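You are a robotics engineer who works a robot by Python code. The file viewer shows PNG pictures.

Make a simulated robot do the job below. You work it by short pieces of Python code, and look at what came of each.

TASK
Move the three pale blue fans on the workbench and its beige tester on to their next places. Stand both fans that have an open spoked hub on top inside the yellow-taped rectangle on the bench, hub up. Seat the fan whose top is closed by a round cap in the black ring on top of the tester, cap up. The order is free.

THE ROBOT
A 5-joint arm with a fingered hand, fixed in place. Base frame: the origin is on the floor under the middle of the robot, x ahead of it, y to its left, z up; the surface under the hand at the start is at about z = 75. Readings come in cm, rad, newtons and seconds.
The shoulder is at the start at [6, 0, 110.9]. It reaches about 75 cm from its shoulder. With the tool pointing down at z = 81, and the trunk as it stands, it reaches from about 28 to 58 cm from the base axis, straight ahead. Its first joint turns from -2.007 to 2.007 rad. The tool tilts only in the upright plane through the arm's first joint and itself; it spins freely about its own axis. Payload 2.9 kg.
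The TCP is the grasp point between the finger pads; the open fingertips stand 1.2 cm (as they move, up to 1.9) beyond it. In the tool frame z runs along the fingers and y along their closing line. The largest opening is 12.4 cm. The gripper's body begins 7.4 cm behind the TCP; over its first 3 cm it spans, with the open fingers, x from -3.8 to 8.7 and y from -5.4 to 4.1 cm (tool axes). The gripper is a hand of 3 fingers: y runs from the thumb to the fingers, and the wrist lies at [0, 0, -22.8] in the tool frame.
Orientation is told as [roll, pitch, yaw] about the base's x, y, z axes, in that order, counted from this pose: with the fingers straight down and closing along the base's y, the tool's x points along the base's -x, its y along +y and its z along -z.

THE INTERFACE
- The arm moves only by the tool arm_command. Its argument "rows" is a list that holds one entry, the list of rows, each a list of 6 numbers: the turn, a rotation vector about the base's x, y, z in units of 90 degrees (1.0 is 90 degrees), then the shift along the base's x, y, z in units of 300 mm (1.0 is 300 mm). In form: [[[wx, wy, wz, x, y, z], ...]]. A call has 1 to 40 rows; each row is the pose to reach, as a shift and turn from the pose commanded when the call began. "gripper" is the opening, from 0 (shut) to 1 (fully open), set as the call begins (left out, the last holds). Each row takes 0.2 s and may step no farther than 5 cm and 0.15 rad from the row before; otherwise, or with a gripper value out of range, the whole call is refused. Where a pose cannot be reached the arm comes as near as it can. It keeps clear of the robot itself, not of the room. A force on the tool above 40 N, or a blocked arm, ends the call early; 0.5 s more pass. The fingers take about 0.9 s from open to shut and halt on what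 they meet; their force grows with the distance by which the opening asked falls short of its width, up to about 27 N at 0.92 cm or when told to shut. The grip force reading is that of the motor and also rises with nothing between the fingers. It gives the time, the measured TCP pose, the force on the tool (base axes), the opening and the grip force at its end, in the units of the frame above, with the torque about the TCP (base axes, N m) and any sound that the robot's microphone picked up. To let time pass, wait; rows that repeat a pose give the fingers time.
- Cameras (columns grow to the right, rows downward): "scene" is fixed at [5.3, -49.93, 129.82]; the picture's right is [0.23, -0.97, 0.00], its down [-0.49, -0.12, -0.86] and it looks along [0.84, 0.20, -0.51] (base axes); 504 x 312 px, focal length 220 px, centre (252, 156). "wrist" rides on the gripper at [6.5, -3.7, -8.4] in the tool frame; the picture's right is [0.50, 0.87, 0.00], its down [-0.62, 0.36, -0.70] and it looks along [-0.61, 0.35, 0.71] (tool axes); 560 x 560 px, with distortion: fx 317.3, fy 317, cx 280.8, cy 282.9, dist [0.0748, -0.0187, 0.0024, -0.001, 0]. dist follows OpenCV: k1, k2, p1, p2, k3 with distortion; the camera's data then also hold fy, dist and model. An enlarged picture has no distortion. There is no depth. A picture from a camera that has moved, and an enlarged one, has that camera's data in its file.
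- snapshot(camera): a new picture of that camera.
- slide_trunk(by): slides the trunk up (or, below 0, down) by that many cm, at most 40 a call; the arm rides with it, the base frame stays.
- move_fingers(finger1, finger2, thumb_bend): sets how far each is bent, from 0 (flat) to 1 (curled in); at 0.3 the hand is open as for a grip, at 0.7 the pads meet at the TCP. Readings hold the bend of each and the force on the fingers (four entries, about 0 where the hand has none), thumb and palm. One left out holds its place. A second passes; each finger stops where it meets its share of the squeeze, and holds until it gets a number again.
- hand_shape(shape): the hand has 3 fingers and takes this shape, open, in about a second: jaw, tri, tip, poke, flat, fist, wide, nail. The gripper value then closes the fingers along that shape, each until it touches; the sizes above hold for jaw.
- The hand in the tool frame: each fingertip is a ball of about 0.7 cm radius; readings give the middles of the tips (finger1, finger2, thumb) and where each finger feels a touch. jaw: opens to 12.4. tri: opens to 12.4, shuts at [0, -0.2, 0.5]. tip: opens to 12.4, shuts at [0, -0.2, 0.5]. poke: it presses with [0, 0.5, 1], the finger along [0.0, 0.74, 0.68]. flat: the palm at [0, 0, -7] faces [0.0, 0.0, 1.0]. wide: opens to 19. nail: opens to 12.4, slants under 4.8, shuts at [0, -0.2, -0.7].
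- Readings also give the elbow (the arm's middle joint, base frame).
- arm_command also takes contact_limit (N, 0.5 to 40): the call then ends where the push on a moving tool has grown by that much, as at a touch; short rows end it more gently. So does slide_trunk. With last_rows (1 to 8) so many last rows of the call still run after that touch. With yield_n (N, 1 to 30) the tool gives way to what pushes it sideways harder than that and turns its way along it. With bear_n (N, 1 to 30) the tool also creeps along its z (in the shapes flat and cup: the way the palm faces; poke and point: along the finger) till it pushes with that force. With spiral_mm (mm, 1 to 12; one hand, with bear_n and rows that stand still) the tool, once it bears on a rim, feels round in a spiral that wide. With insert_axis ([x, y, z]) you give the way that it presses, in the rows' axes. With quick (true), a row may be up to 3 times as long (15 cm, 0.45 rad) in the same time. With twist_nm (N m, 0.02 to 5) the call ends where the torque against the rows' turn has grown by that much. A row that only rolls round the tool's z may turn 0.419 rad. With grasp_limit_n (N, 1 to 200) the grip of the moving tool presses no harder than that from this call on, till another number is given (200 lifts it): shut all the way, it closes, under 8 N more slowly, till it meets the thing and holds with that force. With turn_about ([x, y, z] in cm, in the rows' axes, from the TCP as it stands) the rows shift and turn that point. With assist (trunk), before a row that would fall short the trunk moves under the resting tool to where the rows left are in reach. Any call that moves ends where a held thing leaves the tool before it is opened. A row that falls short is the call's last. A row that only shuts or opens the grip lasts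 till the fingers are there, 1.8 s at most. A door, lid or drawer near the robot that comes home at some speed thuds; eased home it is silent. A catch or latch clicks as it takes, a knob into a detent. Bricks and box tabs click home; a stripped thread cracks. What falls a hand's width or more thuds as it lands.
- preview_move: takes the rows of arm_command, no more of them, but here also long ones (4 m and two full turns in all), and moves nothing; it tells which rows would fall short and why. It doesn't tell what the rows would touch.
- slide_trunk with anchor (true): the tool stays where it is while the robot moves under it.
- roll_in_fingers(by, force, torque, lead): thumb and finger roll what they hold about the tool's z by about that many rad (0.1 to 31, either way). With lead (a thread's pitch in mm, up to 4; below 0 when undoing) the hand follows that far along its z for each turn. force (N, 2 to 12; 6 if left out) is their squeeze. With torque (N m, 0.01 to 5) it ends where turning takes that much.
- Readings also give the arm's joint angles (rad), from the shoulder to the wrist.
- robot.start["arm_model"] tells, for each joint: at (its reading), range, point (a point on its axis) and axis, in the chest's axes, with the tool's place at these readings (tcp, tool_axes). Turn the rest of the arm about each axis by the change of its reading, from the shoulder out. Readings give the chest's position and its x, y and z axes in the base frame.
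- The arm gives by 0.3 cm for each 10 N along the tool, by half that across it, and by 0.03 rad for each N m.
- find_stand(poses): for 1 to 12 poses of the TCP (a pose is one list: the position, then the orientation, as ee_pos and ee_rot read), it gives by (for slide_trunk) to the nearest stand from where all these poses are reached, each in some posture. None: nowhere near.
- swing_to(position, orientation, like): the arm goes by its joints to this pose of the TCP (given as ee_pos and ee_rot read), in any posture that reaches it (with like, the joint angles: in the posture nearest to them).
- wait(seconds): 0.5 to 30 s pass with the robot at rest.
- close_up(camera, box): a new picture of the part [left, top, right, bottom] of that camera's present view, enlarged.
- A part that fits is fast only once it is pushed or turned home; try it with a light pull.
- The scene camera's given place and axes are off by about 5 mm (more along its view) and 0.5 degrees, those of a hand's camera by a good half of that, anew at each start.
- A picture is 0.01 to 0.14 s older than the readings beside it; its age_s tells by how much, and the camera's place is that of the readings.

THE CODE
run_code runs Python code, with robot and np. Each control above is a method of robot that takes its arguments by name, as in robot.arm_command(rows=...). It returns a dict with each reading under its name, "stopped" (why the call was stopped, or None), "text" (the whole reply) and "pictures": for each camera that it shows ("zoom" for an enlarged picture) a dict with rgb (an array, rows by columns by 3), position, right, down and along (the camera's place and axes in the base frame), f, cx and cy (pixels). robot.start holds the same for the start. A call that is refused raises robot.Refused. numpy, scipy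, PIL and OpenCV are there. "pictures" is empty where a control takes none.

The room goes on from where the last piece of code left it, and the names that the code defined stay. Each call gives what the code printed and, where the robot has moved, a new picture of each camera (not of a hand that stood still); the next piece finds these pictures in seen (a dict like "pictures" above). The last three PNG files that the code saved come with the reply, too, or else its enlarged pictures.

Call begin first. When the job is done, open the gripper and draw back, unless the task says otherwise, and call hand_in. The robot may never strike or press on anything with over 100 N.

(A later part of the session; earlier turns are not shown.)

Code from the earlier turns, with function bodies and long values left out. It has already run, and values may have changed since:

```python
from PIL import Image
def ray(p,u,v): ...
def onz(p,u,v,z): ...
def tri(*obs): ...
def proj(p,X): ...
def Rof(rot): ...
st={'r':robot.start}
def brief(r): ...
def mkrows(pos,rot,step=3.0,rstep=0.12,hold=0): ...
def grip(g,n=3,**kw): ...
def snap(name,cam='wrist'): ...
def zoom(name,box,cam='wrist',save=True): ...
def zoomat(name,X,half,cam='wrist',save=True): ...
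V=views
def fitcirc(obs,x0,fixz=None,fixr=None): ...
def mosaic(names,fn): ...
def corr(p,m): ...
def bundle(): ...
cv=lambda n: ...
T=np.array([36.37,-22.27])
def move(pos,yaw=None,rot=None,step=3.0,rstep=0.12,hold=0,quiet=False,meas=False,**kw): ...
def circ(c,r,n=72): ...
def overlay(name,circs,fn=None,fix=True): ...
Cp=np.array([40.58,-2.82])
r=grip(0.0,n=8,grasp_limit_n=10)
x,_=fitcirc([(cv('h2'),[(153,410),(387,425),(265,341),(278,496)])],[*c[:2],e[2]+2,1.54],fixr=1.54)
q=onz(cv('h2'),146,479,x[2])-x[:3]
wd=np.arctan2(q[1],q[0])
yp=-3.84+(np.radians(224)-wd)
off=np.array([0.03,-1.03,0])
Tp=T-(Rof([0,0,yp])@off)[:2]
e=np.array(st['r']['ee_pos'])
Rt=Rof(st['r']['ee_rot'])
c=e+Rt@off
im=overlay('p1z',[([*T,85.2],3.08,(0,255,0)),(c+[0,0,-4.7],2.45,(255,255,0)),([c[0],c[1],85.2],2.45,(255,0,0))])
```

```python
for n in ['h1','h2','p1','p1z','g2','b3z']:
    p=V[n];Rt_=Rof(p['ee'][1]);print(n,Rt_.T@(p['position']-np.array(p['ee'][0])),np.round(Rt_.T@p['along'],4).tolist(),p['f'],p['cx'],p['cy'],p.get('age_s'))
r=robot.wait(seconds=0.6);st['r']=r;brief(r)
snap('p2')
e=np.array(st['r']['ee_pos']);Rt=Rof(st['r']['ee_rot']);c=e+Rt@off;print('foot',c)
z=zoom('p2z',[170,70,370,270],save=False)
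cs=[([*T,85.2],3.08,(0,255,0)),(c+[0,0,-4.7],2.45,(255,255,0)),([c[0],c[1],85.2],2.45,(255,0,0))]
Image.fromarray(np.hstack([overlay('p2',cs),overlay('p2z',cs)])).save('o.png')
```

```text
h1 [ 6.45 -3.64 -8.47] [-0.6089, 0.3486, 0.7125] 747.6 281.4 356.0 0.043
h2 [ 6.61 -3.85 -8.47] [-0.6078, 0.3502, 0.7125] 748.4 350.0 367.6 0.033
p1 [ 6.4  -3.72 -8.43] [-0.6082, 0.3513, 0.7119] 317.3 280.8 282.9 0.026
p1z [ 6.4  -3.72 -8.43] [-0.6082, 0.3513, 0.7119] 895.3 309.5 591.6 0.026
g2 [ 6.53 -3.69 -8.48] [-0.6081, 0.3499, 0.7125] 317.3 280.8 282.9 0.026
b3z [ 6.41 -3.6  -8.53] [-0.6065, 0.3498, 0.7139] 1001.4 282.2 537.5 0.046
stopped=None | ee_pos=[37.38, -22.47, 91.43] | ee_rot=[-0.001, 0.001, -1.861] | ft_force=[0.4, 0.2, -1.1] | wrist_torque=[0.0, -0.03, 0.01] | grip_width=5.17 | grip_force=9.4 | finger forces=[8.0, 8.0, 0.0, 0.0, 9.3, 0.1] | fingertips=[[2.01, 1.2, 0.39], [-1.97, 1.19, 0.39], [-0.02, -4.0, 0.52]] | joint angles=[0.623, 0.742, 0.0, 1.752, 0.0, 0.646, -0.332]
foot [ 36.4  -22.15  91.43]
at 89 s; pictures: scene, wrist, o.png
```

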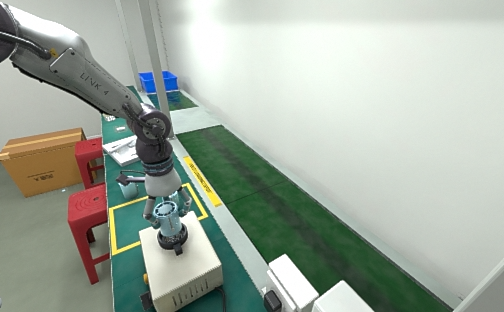

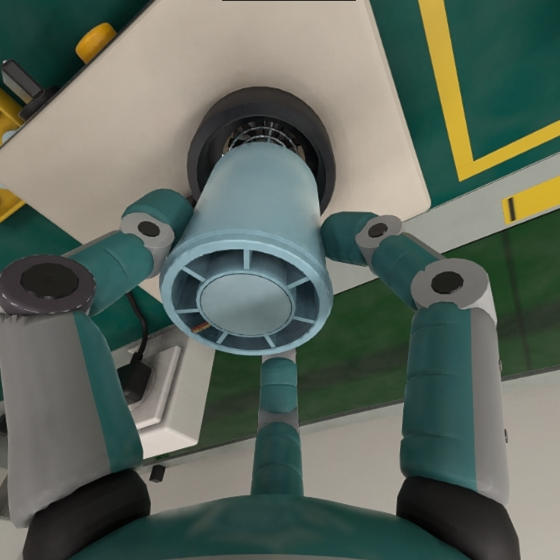

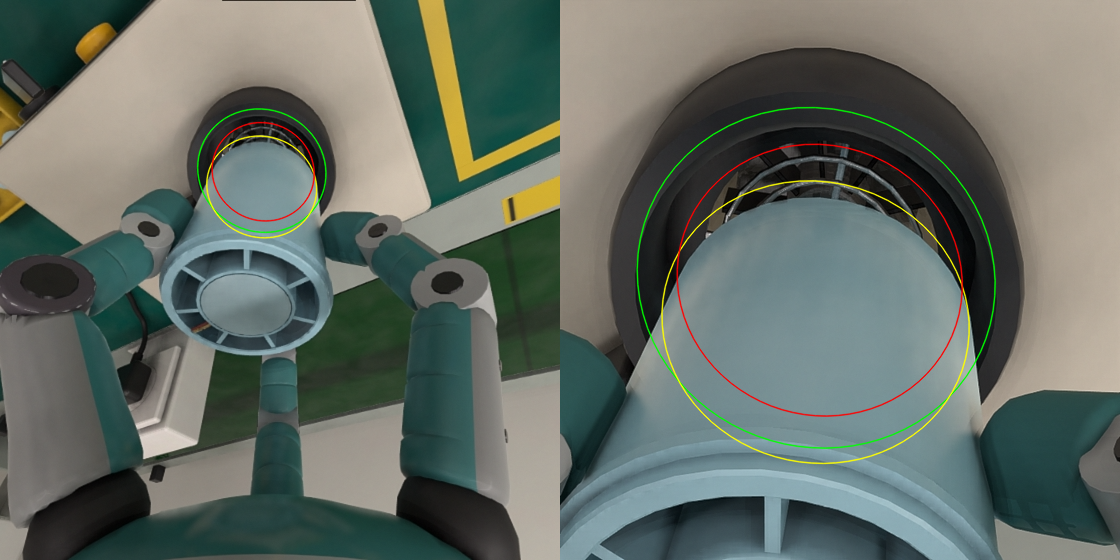

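```python
Tp2=Tp+np.array([-0.02,-0.08])
move([*Tp2,89.4],yaw=yp,step=0.3,contact_limit=2.5)
if not st['r']['stopped']:
    move([*Tp2,87.5],yaw=yp,step=0.15,contact_limit=3)
snap('p3')
z=zoom('p3z',[170,90,370,290])
z=zoomat('s1',[*T,87],28,cam='scene')
```

```text
stopped=None | ee_pos=[37.38, -22.63, 89.54] | ee_rot=[-0.001, 0.001, -1.861] | ft_force=[0.0, -0.6, -1.0] | wrist_torque=[-0.01, -0.01, 0.0] | grip_width=5.17 | grip_force=10.1 | finger forces=[8.1, 7.9, 0.0, 0.1, 9.3, 0.0] | fingertips=[[2.01, 1.2, 0.39], [-1.97, 1.19, 0.39], [-0.02, -4.0, 0.52]] | joint angles=[0.623, 0.791, 0.0, 1.758, 0.0, 0.593, -0.332]
!! time: 93.8
ee_pos: [37.32, -22.54, 88.22]
ee_rot: [-0.003, 0.001, -1.861]
ft_force: [0.1, 0.0, -0.2]
wrist_torque: [0.05, 0.05, 0.01]
grip_width: 5.17
grip_force: 9.7
shape: tri
bend: [0.6, 0.6, 0.49]
finger forces: [7.8, 8.0, 0.1, 0.1, 9.8, 0.0]
fingertips: [[2.01, 1.2, 0.39], [-1.97, 1.19, 0.39], [0.02, -3.93, 0.47]]
touch: [[1.68, 0.97, 0.44], [-1.71, 0.87, 0.41], [0.04, -3.58, 0.49]]
joint angles: [0.625, 0.826, 0.0, 1.756, 0.0, 0.562, -0.335]
elbow: [25.31, -13.81, 128.22]
joints allow a turn about the tool's z of: [3.316, -2.618]
trunk travel left (down, up): [-65.0, 34.0]
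chest position
stopped=stopped in row 12: the force on the tool changed by as much as was asked; the commanded pose now lies on the row's line, as far along as the tool got | ee_pos=[37.32, -22.54, 88.22] | ee_rot=[-0.003, 0.001, -1.861] | ft_force=[0.1, 0.0, -0.2] | wrist_torque=[0.05, 0.05, 0.01] | grip_width=5.17 | grip_force=9.7 | finger forces=[7.8, 8.0, 0.1, 0.1, 9.8, 0.0] | fingertips=[[2.01, 1.2, 0.39], [-1.97, 1.19, 0.39], [0.02, -3.93, 0.47]] | joint angles=[0.625, 0.826, 0.0, 1.756, 0.0, 0.562, -0.335]
at 94 s; pictures: scene, wrist, p3z.png, s1.png
```

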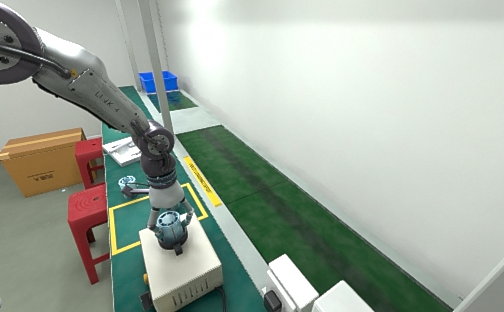

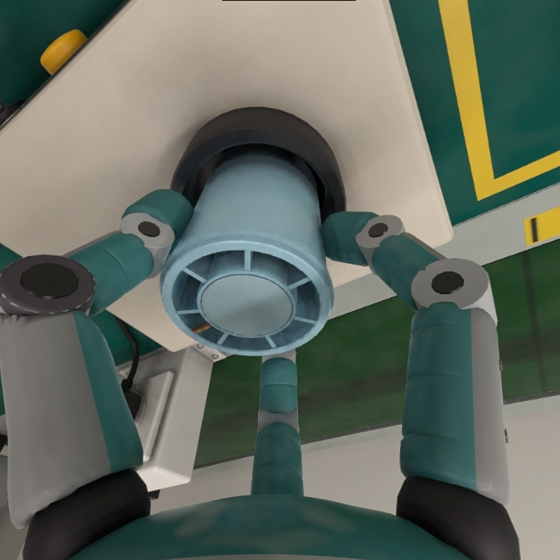

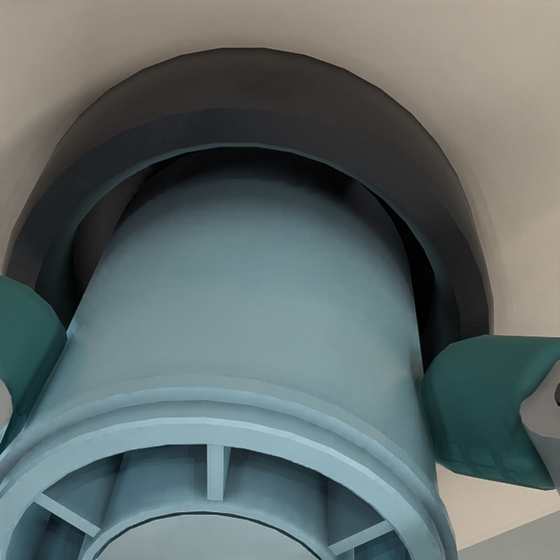

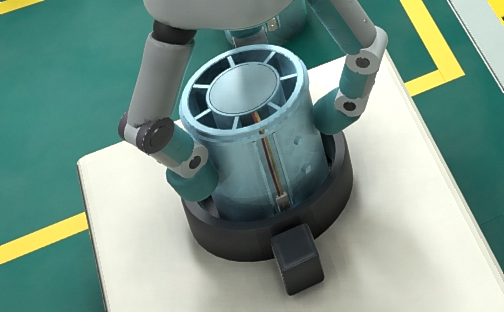

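```python
grip(0.8,n=5)
move([*Tp2,96],yaw=yp,step=1.5,quiet=True)
move([*T,103],yaw=-1.57,step=2,hold=1)
snap('q1');z=zoomat('q1z',[36.7,-22.2,88],90,save=False)
Image.fromarray(np.hstack([V['t2']['rgb'],V['q1z']['rgb']])).save('o.png')
z=zoom('s1',[100,160,230,270],cam='scene')
```

```text
stopped=None | ee_pos=[37.35, -22.54, 88.2] | ee_rot=[-0.001, 0.001, -1.861] | ft_force=[0.7, 0.0, -1.0] | wrist_torque=[0.0, 0.02, -0.04] | grip_width=9.89 | grip_force=0.0 | finger forces=[0.0, 0.0, 0.0, 0.1, 0.0, 0.1] | fingertips=[[4.92, 2.77, 0.5], [-4.89, 2.85, 0.48], [0.0, -5.54, 0.47]] | joint angles=[0.625, 0.826, 0.0, 1.756, 0.0, 0.56, -0.333]
stopped=None | ee_pos=[36.39, -22.44, 102.92] | ee_rot=[0.003, -0.004, -1.574] | ft_force=[0.4, -0.4, -0.1] | wrist_torque=[-0.01, 0.0, -0.04] | grip_width=9.89 | grip_force=0.1 | finger forces=[0.0, 0.0, 0.0, 0.0, 0.0, 0.0] | fingertips=[[4.92, 2.77, 0.5], [-4.89, 2.85, 0.48], [0.0, -5.54, 0.47]] | joint angles=[0.635, 0.492, 0.0, 1.651, 0.0, 0.993, -0.632]
at 99 s; pictures: scene, wrist, o.png, s1.png
```

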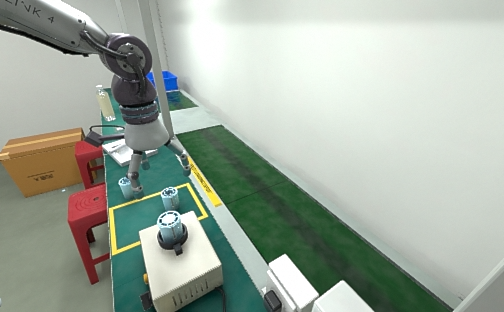

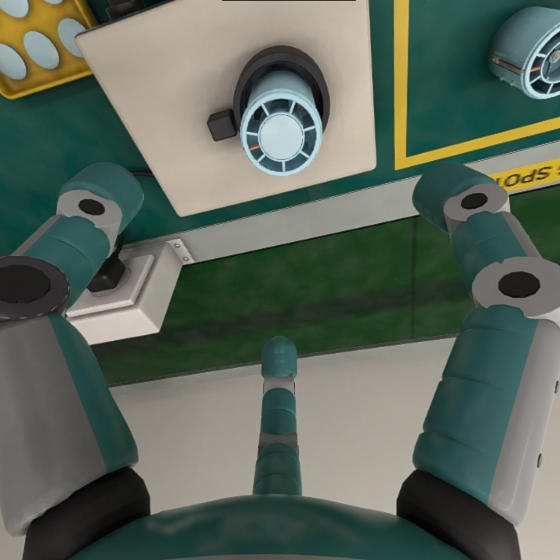

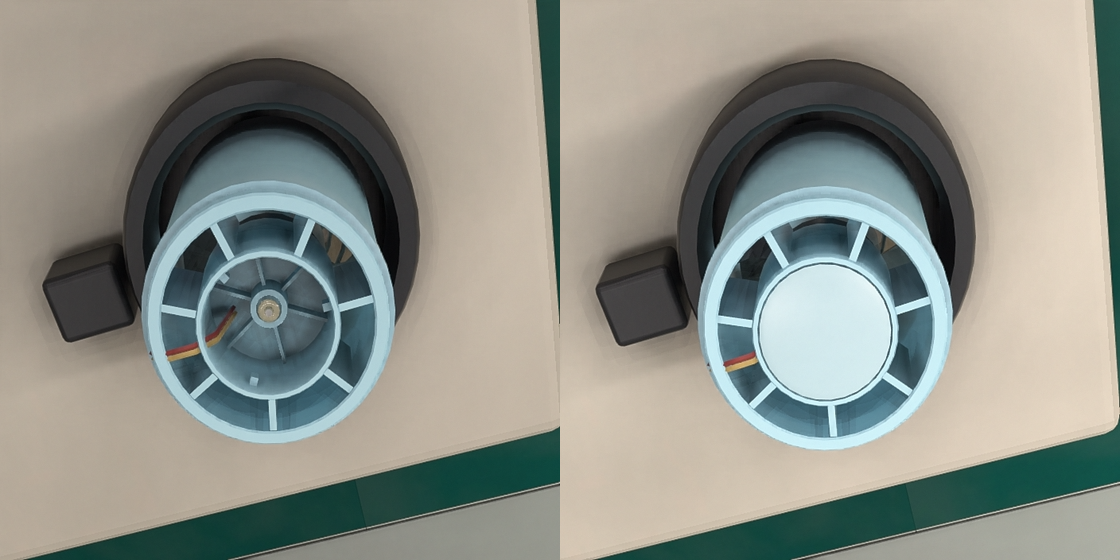

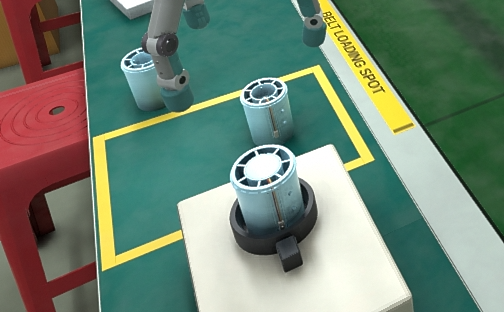

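```python
F=np.array([56.0,8.5]);yf=-2.53
print(robot.preview_move(rows=[mkrows([*F,79.5],[0,0,yf],step=80,rstep=4)])['text'][:400])
move([52,3,96],yaw=yf,step=3,gripper=0.72,quiet=True)
move([*F,87],yaw=yf,step=2,hold=2)
snap('d1')
z=zoom('d1z',[200,100,360,280],save=False)
im=overlay('d1z',[([*F,81.5],2.55,(255,0,0)),([*F,81.5],1.54,(255,0,0)),([*F,75],2.42,(255,255,0))],'o.png')
```

```text
every row is in reach
fingertips at the last pose, as now bent (base frame): [[61.6, 9.2, 79.0], [53.6, 3.5, 79.0], [52.8, 13.2, 79.0]]
stopped=None | ee_pos=[56.13, 8.46, 86.84] | ee_rot=[0.002, -0.001, -2.532] | ft_force=[-1.2, 0.2, -0.1] | wrist_torque=[0.0, 0.0, 0.0] | grip_width=8.67 | grip_force=0.0 | finger forces=[0.1, 0.0, 0.0, 0.0, 0.1, 0.0] | fingertips=[[4.41, 2.58, 0.52], [-4.48, 2.63, 0.54], [-0.08, -5.12, 0.52]] | joint angles=[-0.166, 1.251, 0.0, 0.784, 0.0, 1.103, 1.127]
at 104 s; pictures: scene, wrist, o.png
```

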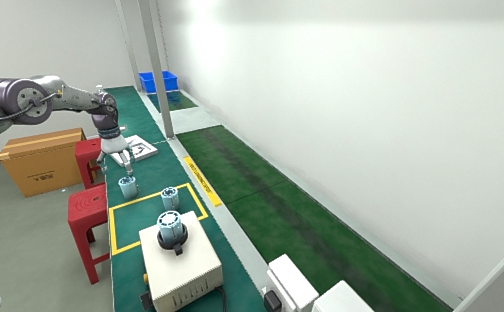

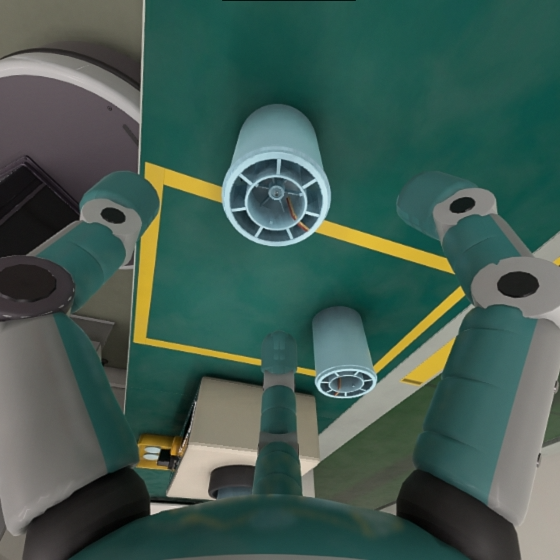

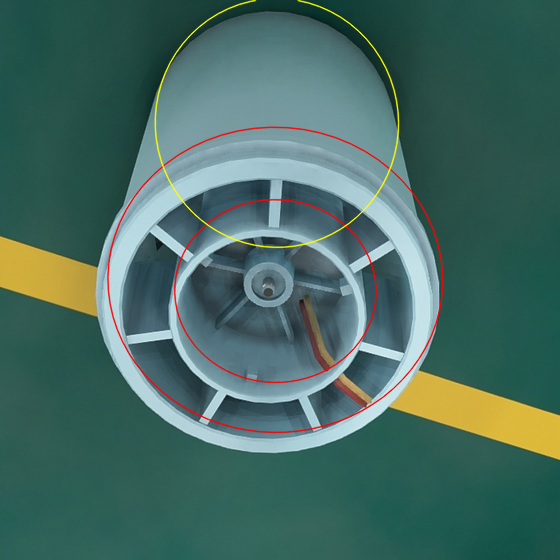

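```python
x,res=fitcirc([(cv('d1z'),[(169,312),(367,316),(268,228),(268,402)])],[*F,81.5,1.5],fixz=81.55);print(x,res)
F=0.7*x[:2]+0.3*F;print(F)
move([*F,84],yaw=yf,step=1.5)
move([*F,79.7],yaw=yf,step=0.8,contact_limit=4)
```

```text
[55.74  8.2  81.5   1.53] [ 0.01  0.01 -0.01 -0.01]
[55.82  8.29]
stopped=None | ee_pos=[55.92, 8.35, 83.8] | ee_rot=[0.002, -0.001, -2.532] | ft_force=[-0.3, 0.7, -0.3] | wrist_torque=[-0.02, 0.02, 0.01] | grip_width=8.67 | grip_force=0.1 | finger forces=[0.1, 0.0, 0.0, 0.1, 0.0, 0.0] | fingertips=[[4.41, 2.58, 0.52], [-4.48, 2.63, 0.54], [-0.08, -5.12, 0.52]] | joint angles=[-0.162, 1.306, 0.0, 0.801, 0.0, 1.033, 1.124]
stopped=None | ee_pos=[55.85, 8.22, 79.65] | ee_rot=[0.002, -0.001, -2.532] | ft_force=[0.2, 0.5, -0.1] | wrist_torque=[-0.01, -0.03, 0.07] | grip_width=8.67 | grip_force=0.1 | finger forces=[0.1, 0.0, 0.0, 0.0, 0.0, 0.0] | fingertips=[[4.41, 2.58, 0.52], [-4.48, 2.63, 0.54], [-0.08, -5.12, 0.52]] | joint angles=[-0.161, 1.419, 0.0, 0.726, 0.0, 0.993, 1.124]
at 107 s; pictures: scene, wrist
```

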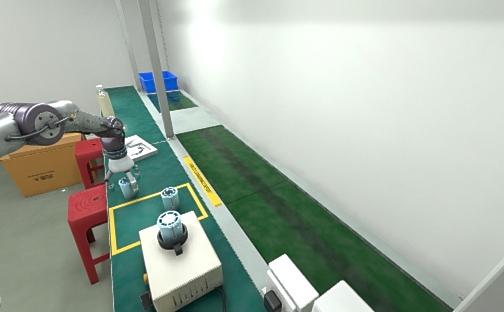

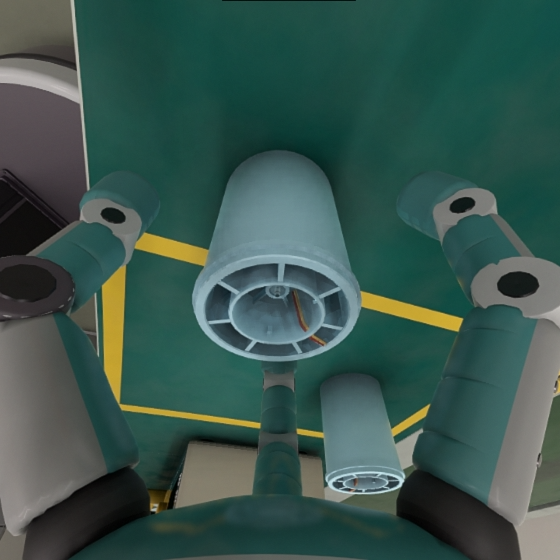

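```python
grip(0.48,n=3)
r=grip(0.0,n=8,grasp_limit_n=10)
if 4.3<r['grip_width']<5.4:
    move([*F,82],yaw=yf,step=0.8,quiet=True)
    move([*F,86],yaw=yf,step=1.5,hold=1)
```

```text
stopped=None | ee_pos=[55.85, 8.23, 79.66] | ee_rot=[0.002, 0.001, -2.532] | ft_force=[0.4, -0.5, -0.4] | wrist_torque=[0.0, -0.04, -0.02] | grip_width=5.9 | grip_force=0.1 | finger forces=[0.1, 0.1, 0.0, 0.1, 0.0, 0.0] | fingertips=[[3.13, 1.82, 0.53], [-3.08, 1.75, 0.48], [0.02, -3.55, 0.56]] | joint angles=[-0.162, 1.419, 0.0, 0.728, 0.0, 0.991, 1.124]
stopped=None | ee_pos=[55.85, 8.23, 79.65] | ee_rot=[0.002, 0.001, -2.532] | ft_force=[0.0, -0.6, -1.1] | wrist_torque=[-0.01, 0.04, -0.01] | grip_width=4.64 | grip_force=10.4 | finger forces=[8.9, 7.9, 0.0, 0.0, 8.7, 0.1] | fingertips=[[2.59, 1.49, 0.49], [-2.63, 1.54, 0.49], [0.05, -2.93, 0.54]] | joint angles=[-0.162, 1.419, 0.0, 0.728, 0.0, 0.991, 1.124]
stopped=None | ee_pos=[55.93, 8.26, 85.96] | ee_rot=[0.002, 0.001, -2.532] | ft_force=[0.0, -0.3, -0.5] | wrist_torque=[0.02, -0.05, -0.01] | grip_width=4.68 | grip_force=10.1 | finger forces=[8.9, 8.0, 0.0, 0.1, 8.6, 0.0] | fingertips=[[2.59, 1.49, 0.49], [-2.63, 1.54, 0.49], [0.05, -2.93, 0.54]] | joint angles=[-0.162, 1.253, 0.0, 0.826, 0.0, 1.059, 1.124]
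at 113 s; pictures: scene, wrist
```

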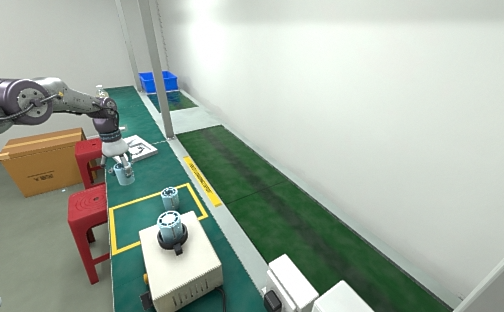

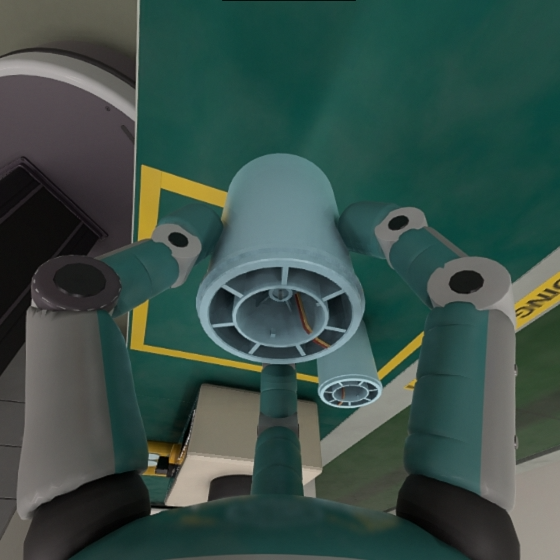

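```python
P2=np.array([46.3,-2.2])
move([*P2,86],yaw=yf,step=2,quiet=True)
move([*P2,81.2],yaw=yf,step=1.2,hold=1)
r=move([*P2,78.9],yaw=yf,step=0.2,contact_limit=2.5)
z=zoom('s1',[100,160,230,270],cam='scene')
```

```text
stopped=None | ee_pos=[46.51, -2.26, 81.08] | ee_rot=[0.002, -0.001, -2.532] | ft_force=[-0.6, -0.3, -0.3] | wrist_torque=[0.0, 0.02, -0.02] | grip_width=4.67 | grip_force=9.6 | finger forces=[9.8, 8.6, 0.0, 0.0, 8.5, 0.0] | fingertips=[[2.59, 1.49, 0.49], [-2.63, 1.54, 0.49], [0.05, -2.93, 0.54]] | joint angles=[0.058, 1.049, 0.0, 1.623, 0.0, 0.466, 0.904]
!! time: 118.7
ee_pos: [46.43, -2.33, 79.53]
ee_rot: [0.002, -0.001, -2.532]
ft_force: [-0.3, 0.2, -0.7]
wrist_torque: [-0.01, -0.01, 0.01]
grip_width: 4.67
grip_force: 9.7
shape: tri
bend: [0.55, 0.55, 0.55]
finger forces: [9.8, 8.8, 0.0, 0.0, 8.6, 0.0]
fingertips: [[2.59, 1.49, 0.49], [-2.63, 1.54, 0.49], [0.05, -2.93, 0.54]]
touch: [[2.3, 1.44, 0.44], [-2.24, 1.24, 0.34], [-0.02, -2.42, 0.5]]
joint angles: [0.059, 1.094, 0.0, 1.602, 0.0, 0.442, 0.902]
elbow: [33.59, -1.52, 121.4]
joints allow a turn about the tool's z of: [2.094, -3.84]
trunk travel left (down, up): [-65.0, 34.0]
chest positio
stopped=stopped in row 10: the force on the tool changed by as much as was asked; the commanded pose now lies on the row's line, as far along as the tool got | ee_pos=[46.43, -2.33, 79.53] | ee_rot=[0.002, -0.001, -2.532] | ft_force=[-0.3, 0.2, -0.7] | wrist_torque=[-0.01, -0.01, 0.01] | grip_width=4.67 | grip_force=9.7 | finger forces=[9.8, 8.8, 0.0, 0.0, 8.6, 0.0] | fingertips=[[2.59, 1.49, 0.49], [-2.63, 1.54, 0.49], [0.05, -2.93, 0.54]] | joint angles=[0.059, 1.094, 0.0, 1.602, 0.0, 0.442, 0.902]
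at 119 s; pictures: scene, wrist, s1.png
```

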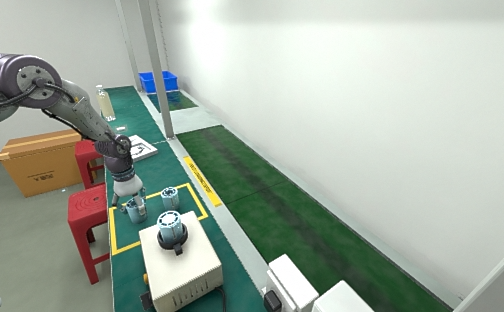

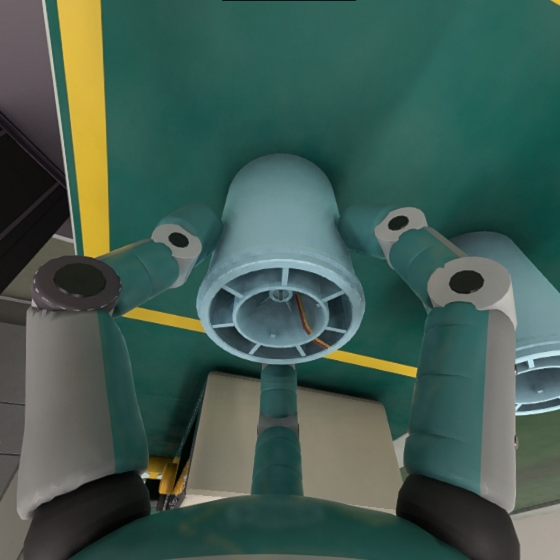

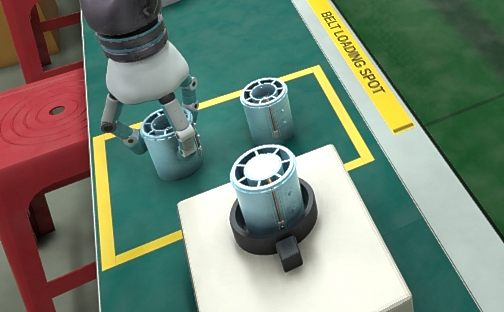

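```python
grip(0.5,n=3);grip(0.7,n=3)
p=np.array(st['r']['ee_pos'])
move([p[0],p[1],92],yaw=yf,step=2,quiet=True)
move([46,-6,112],yaw=-2.53,step=3,gripper=1.0,quiet=True)
r=robot.wait(seconds=4);st['r']=r;brief(r)
snap('e1')
z=zoom('e1z',[150,0,450,300])
z=zoom('s1',[95,160,245,315-3],cam='scene')
```

```text
stopped=None | ee_pos=[46.43, -2.33, 79.54] | ee_rot=[0.002, -0.001, -2.532] | ft_force=[-0.1, 0.2, 0.2] | wrist_torque=[0.01, 0.0, -0.01] | grip_width=6.23 | grip_force=0.0 | finger forces=[0.0, 0.1, 0.0, 0.1, 0.0, 0.1] | fingertips=[[3.39, 1.95, 0.47], [-3.25, 1.9, 0.49], [0.05, -3.76, 0.54]] | joint angles=[0.059, 1.094, 0.0, 1.602, 0.0, 0.443, 0.904]
stopped=None | ee_pos=[46.43, -2.33, 79.54] | ee_rot=[0.002, -0.001, -2.532] | ft_force=[-0.2, -0.6, 0.0] | wrist_torque=[-0.01, 0.01, 0.01] | grip_width=8.4 | grip_force=0.2 | finger forces=[0.0, 0.0, 0.1, 0.1, 0.0, 0.0] | fingertips=[[4.34, 2.55, 0.49], [-4.27, 2.5, 0.58], [0.04, -5.03, 0.48]] | joint angles=[0.059, 1.094, 0.0, 1.602, 0.0, 0.443, 0.902]
stopped=None | ee_pos=[45.99, -5.95, 112.2] | ee_rot=[0.002, 0.001, -2.532] | ft_force=[0.1, -0.3, 0.3] | wrist_torque=[0.02, 0.02, 0.03] | grip_width=12.33 | grip_force=0.0 | finger forces=[0.0, 0.0, 0.1, 0.0, 0.1, 0.1] | fingertips=[[5.97, 3.44, 0.52], [-6.02, 3.41, 0.5], [-0.07, -6.88, 0.5]] | joint angles=[0.15, 0.517, 0.0, 1.196, 0.0, 1.428, 0.812]
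at 129 s; pictures: scene, wrist, e1z.png, s1.png
```

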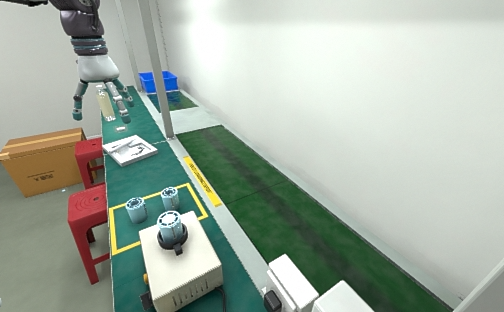

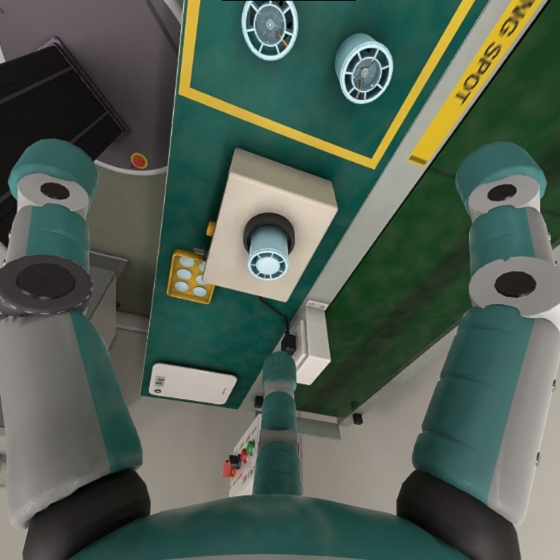

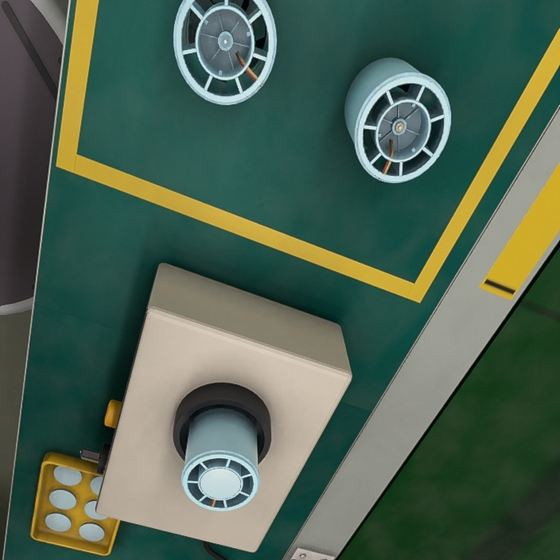

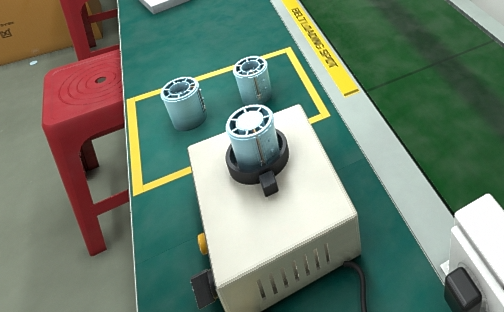

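Request:
hand_in()

```text
Handed in.
```

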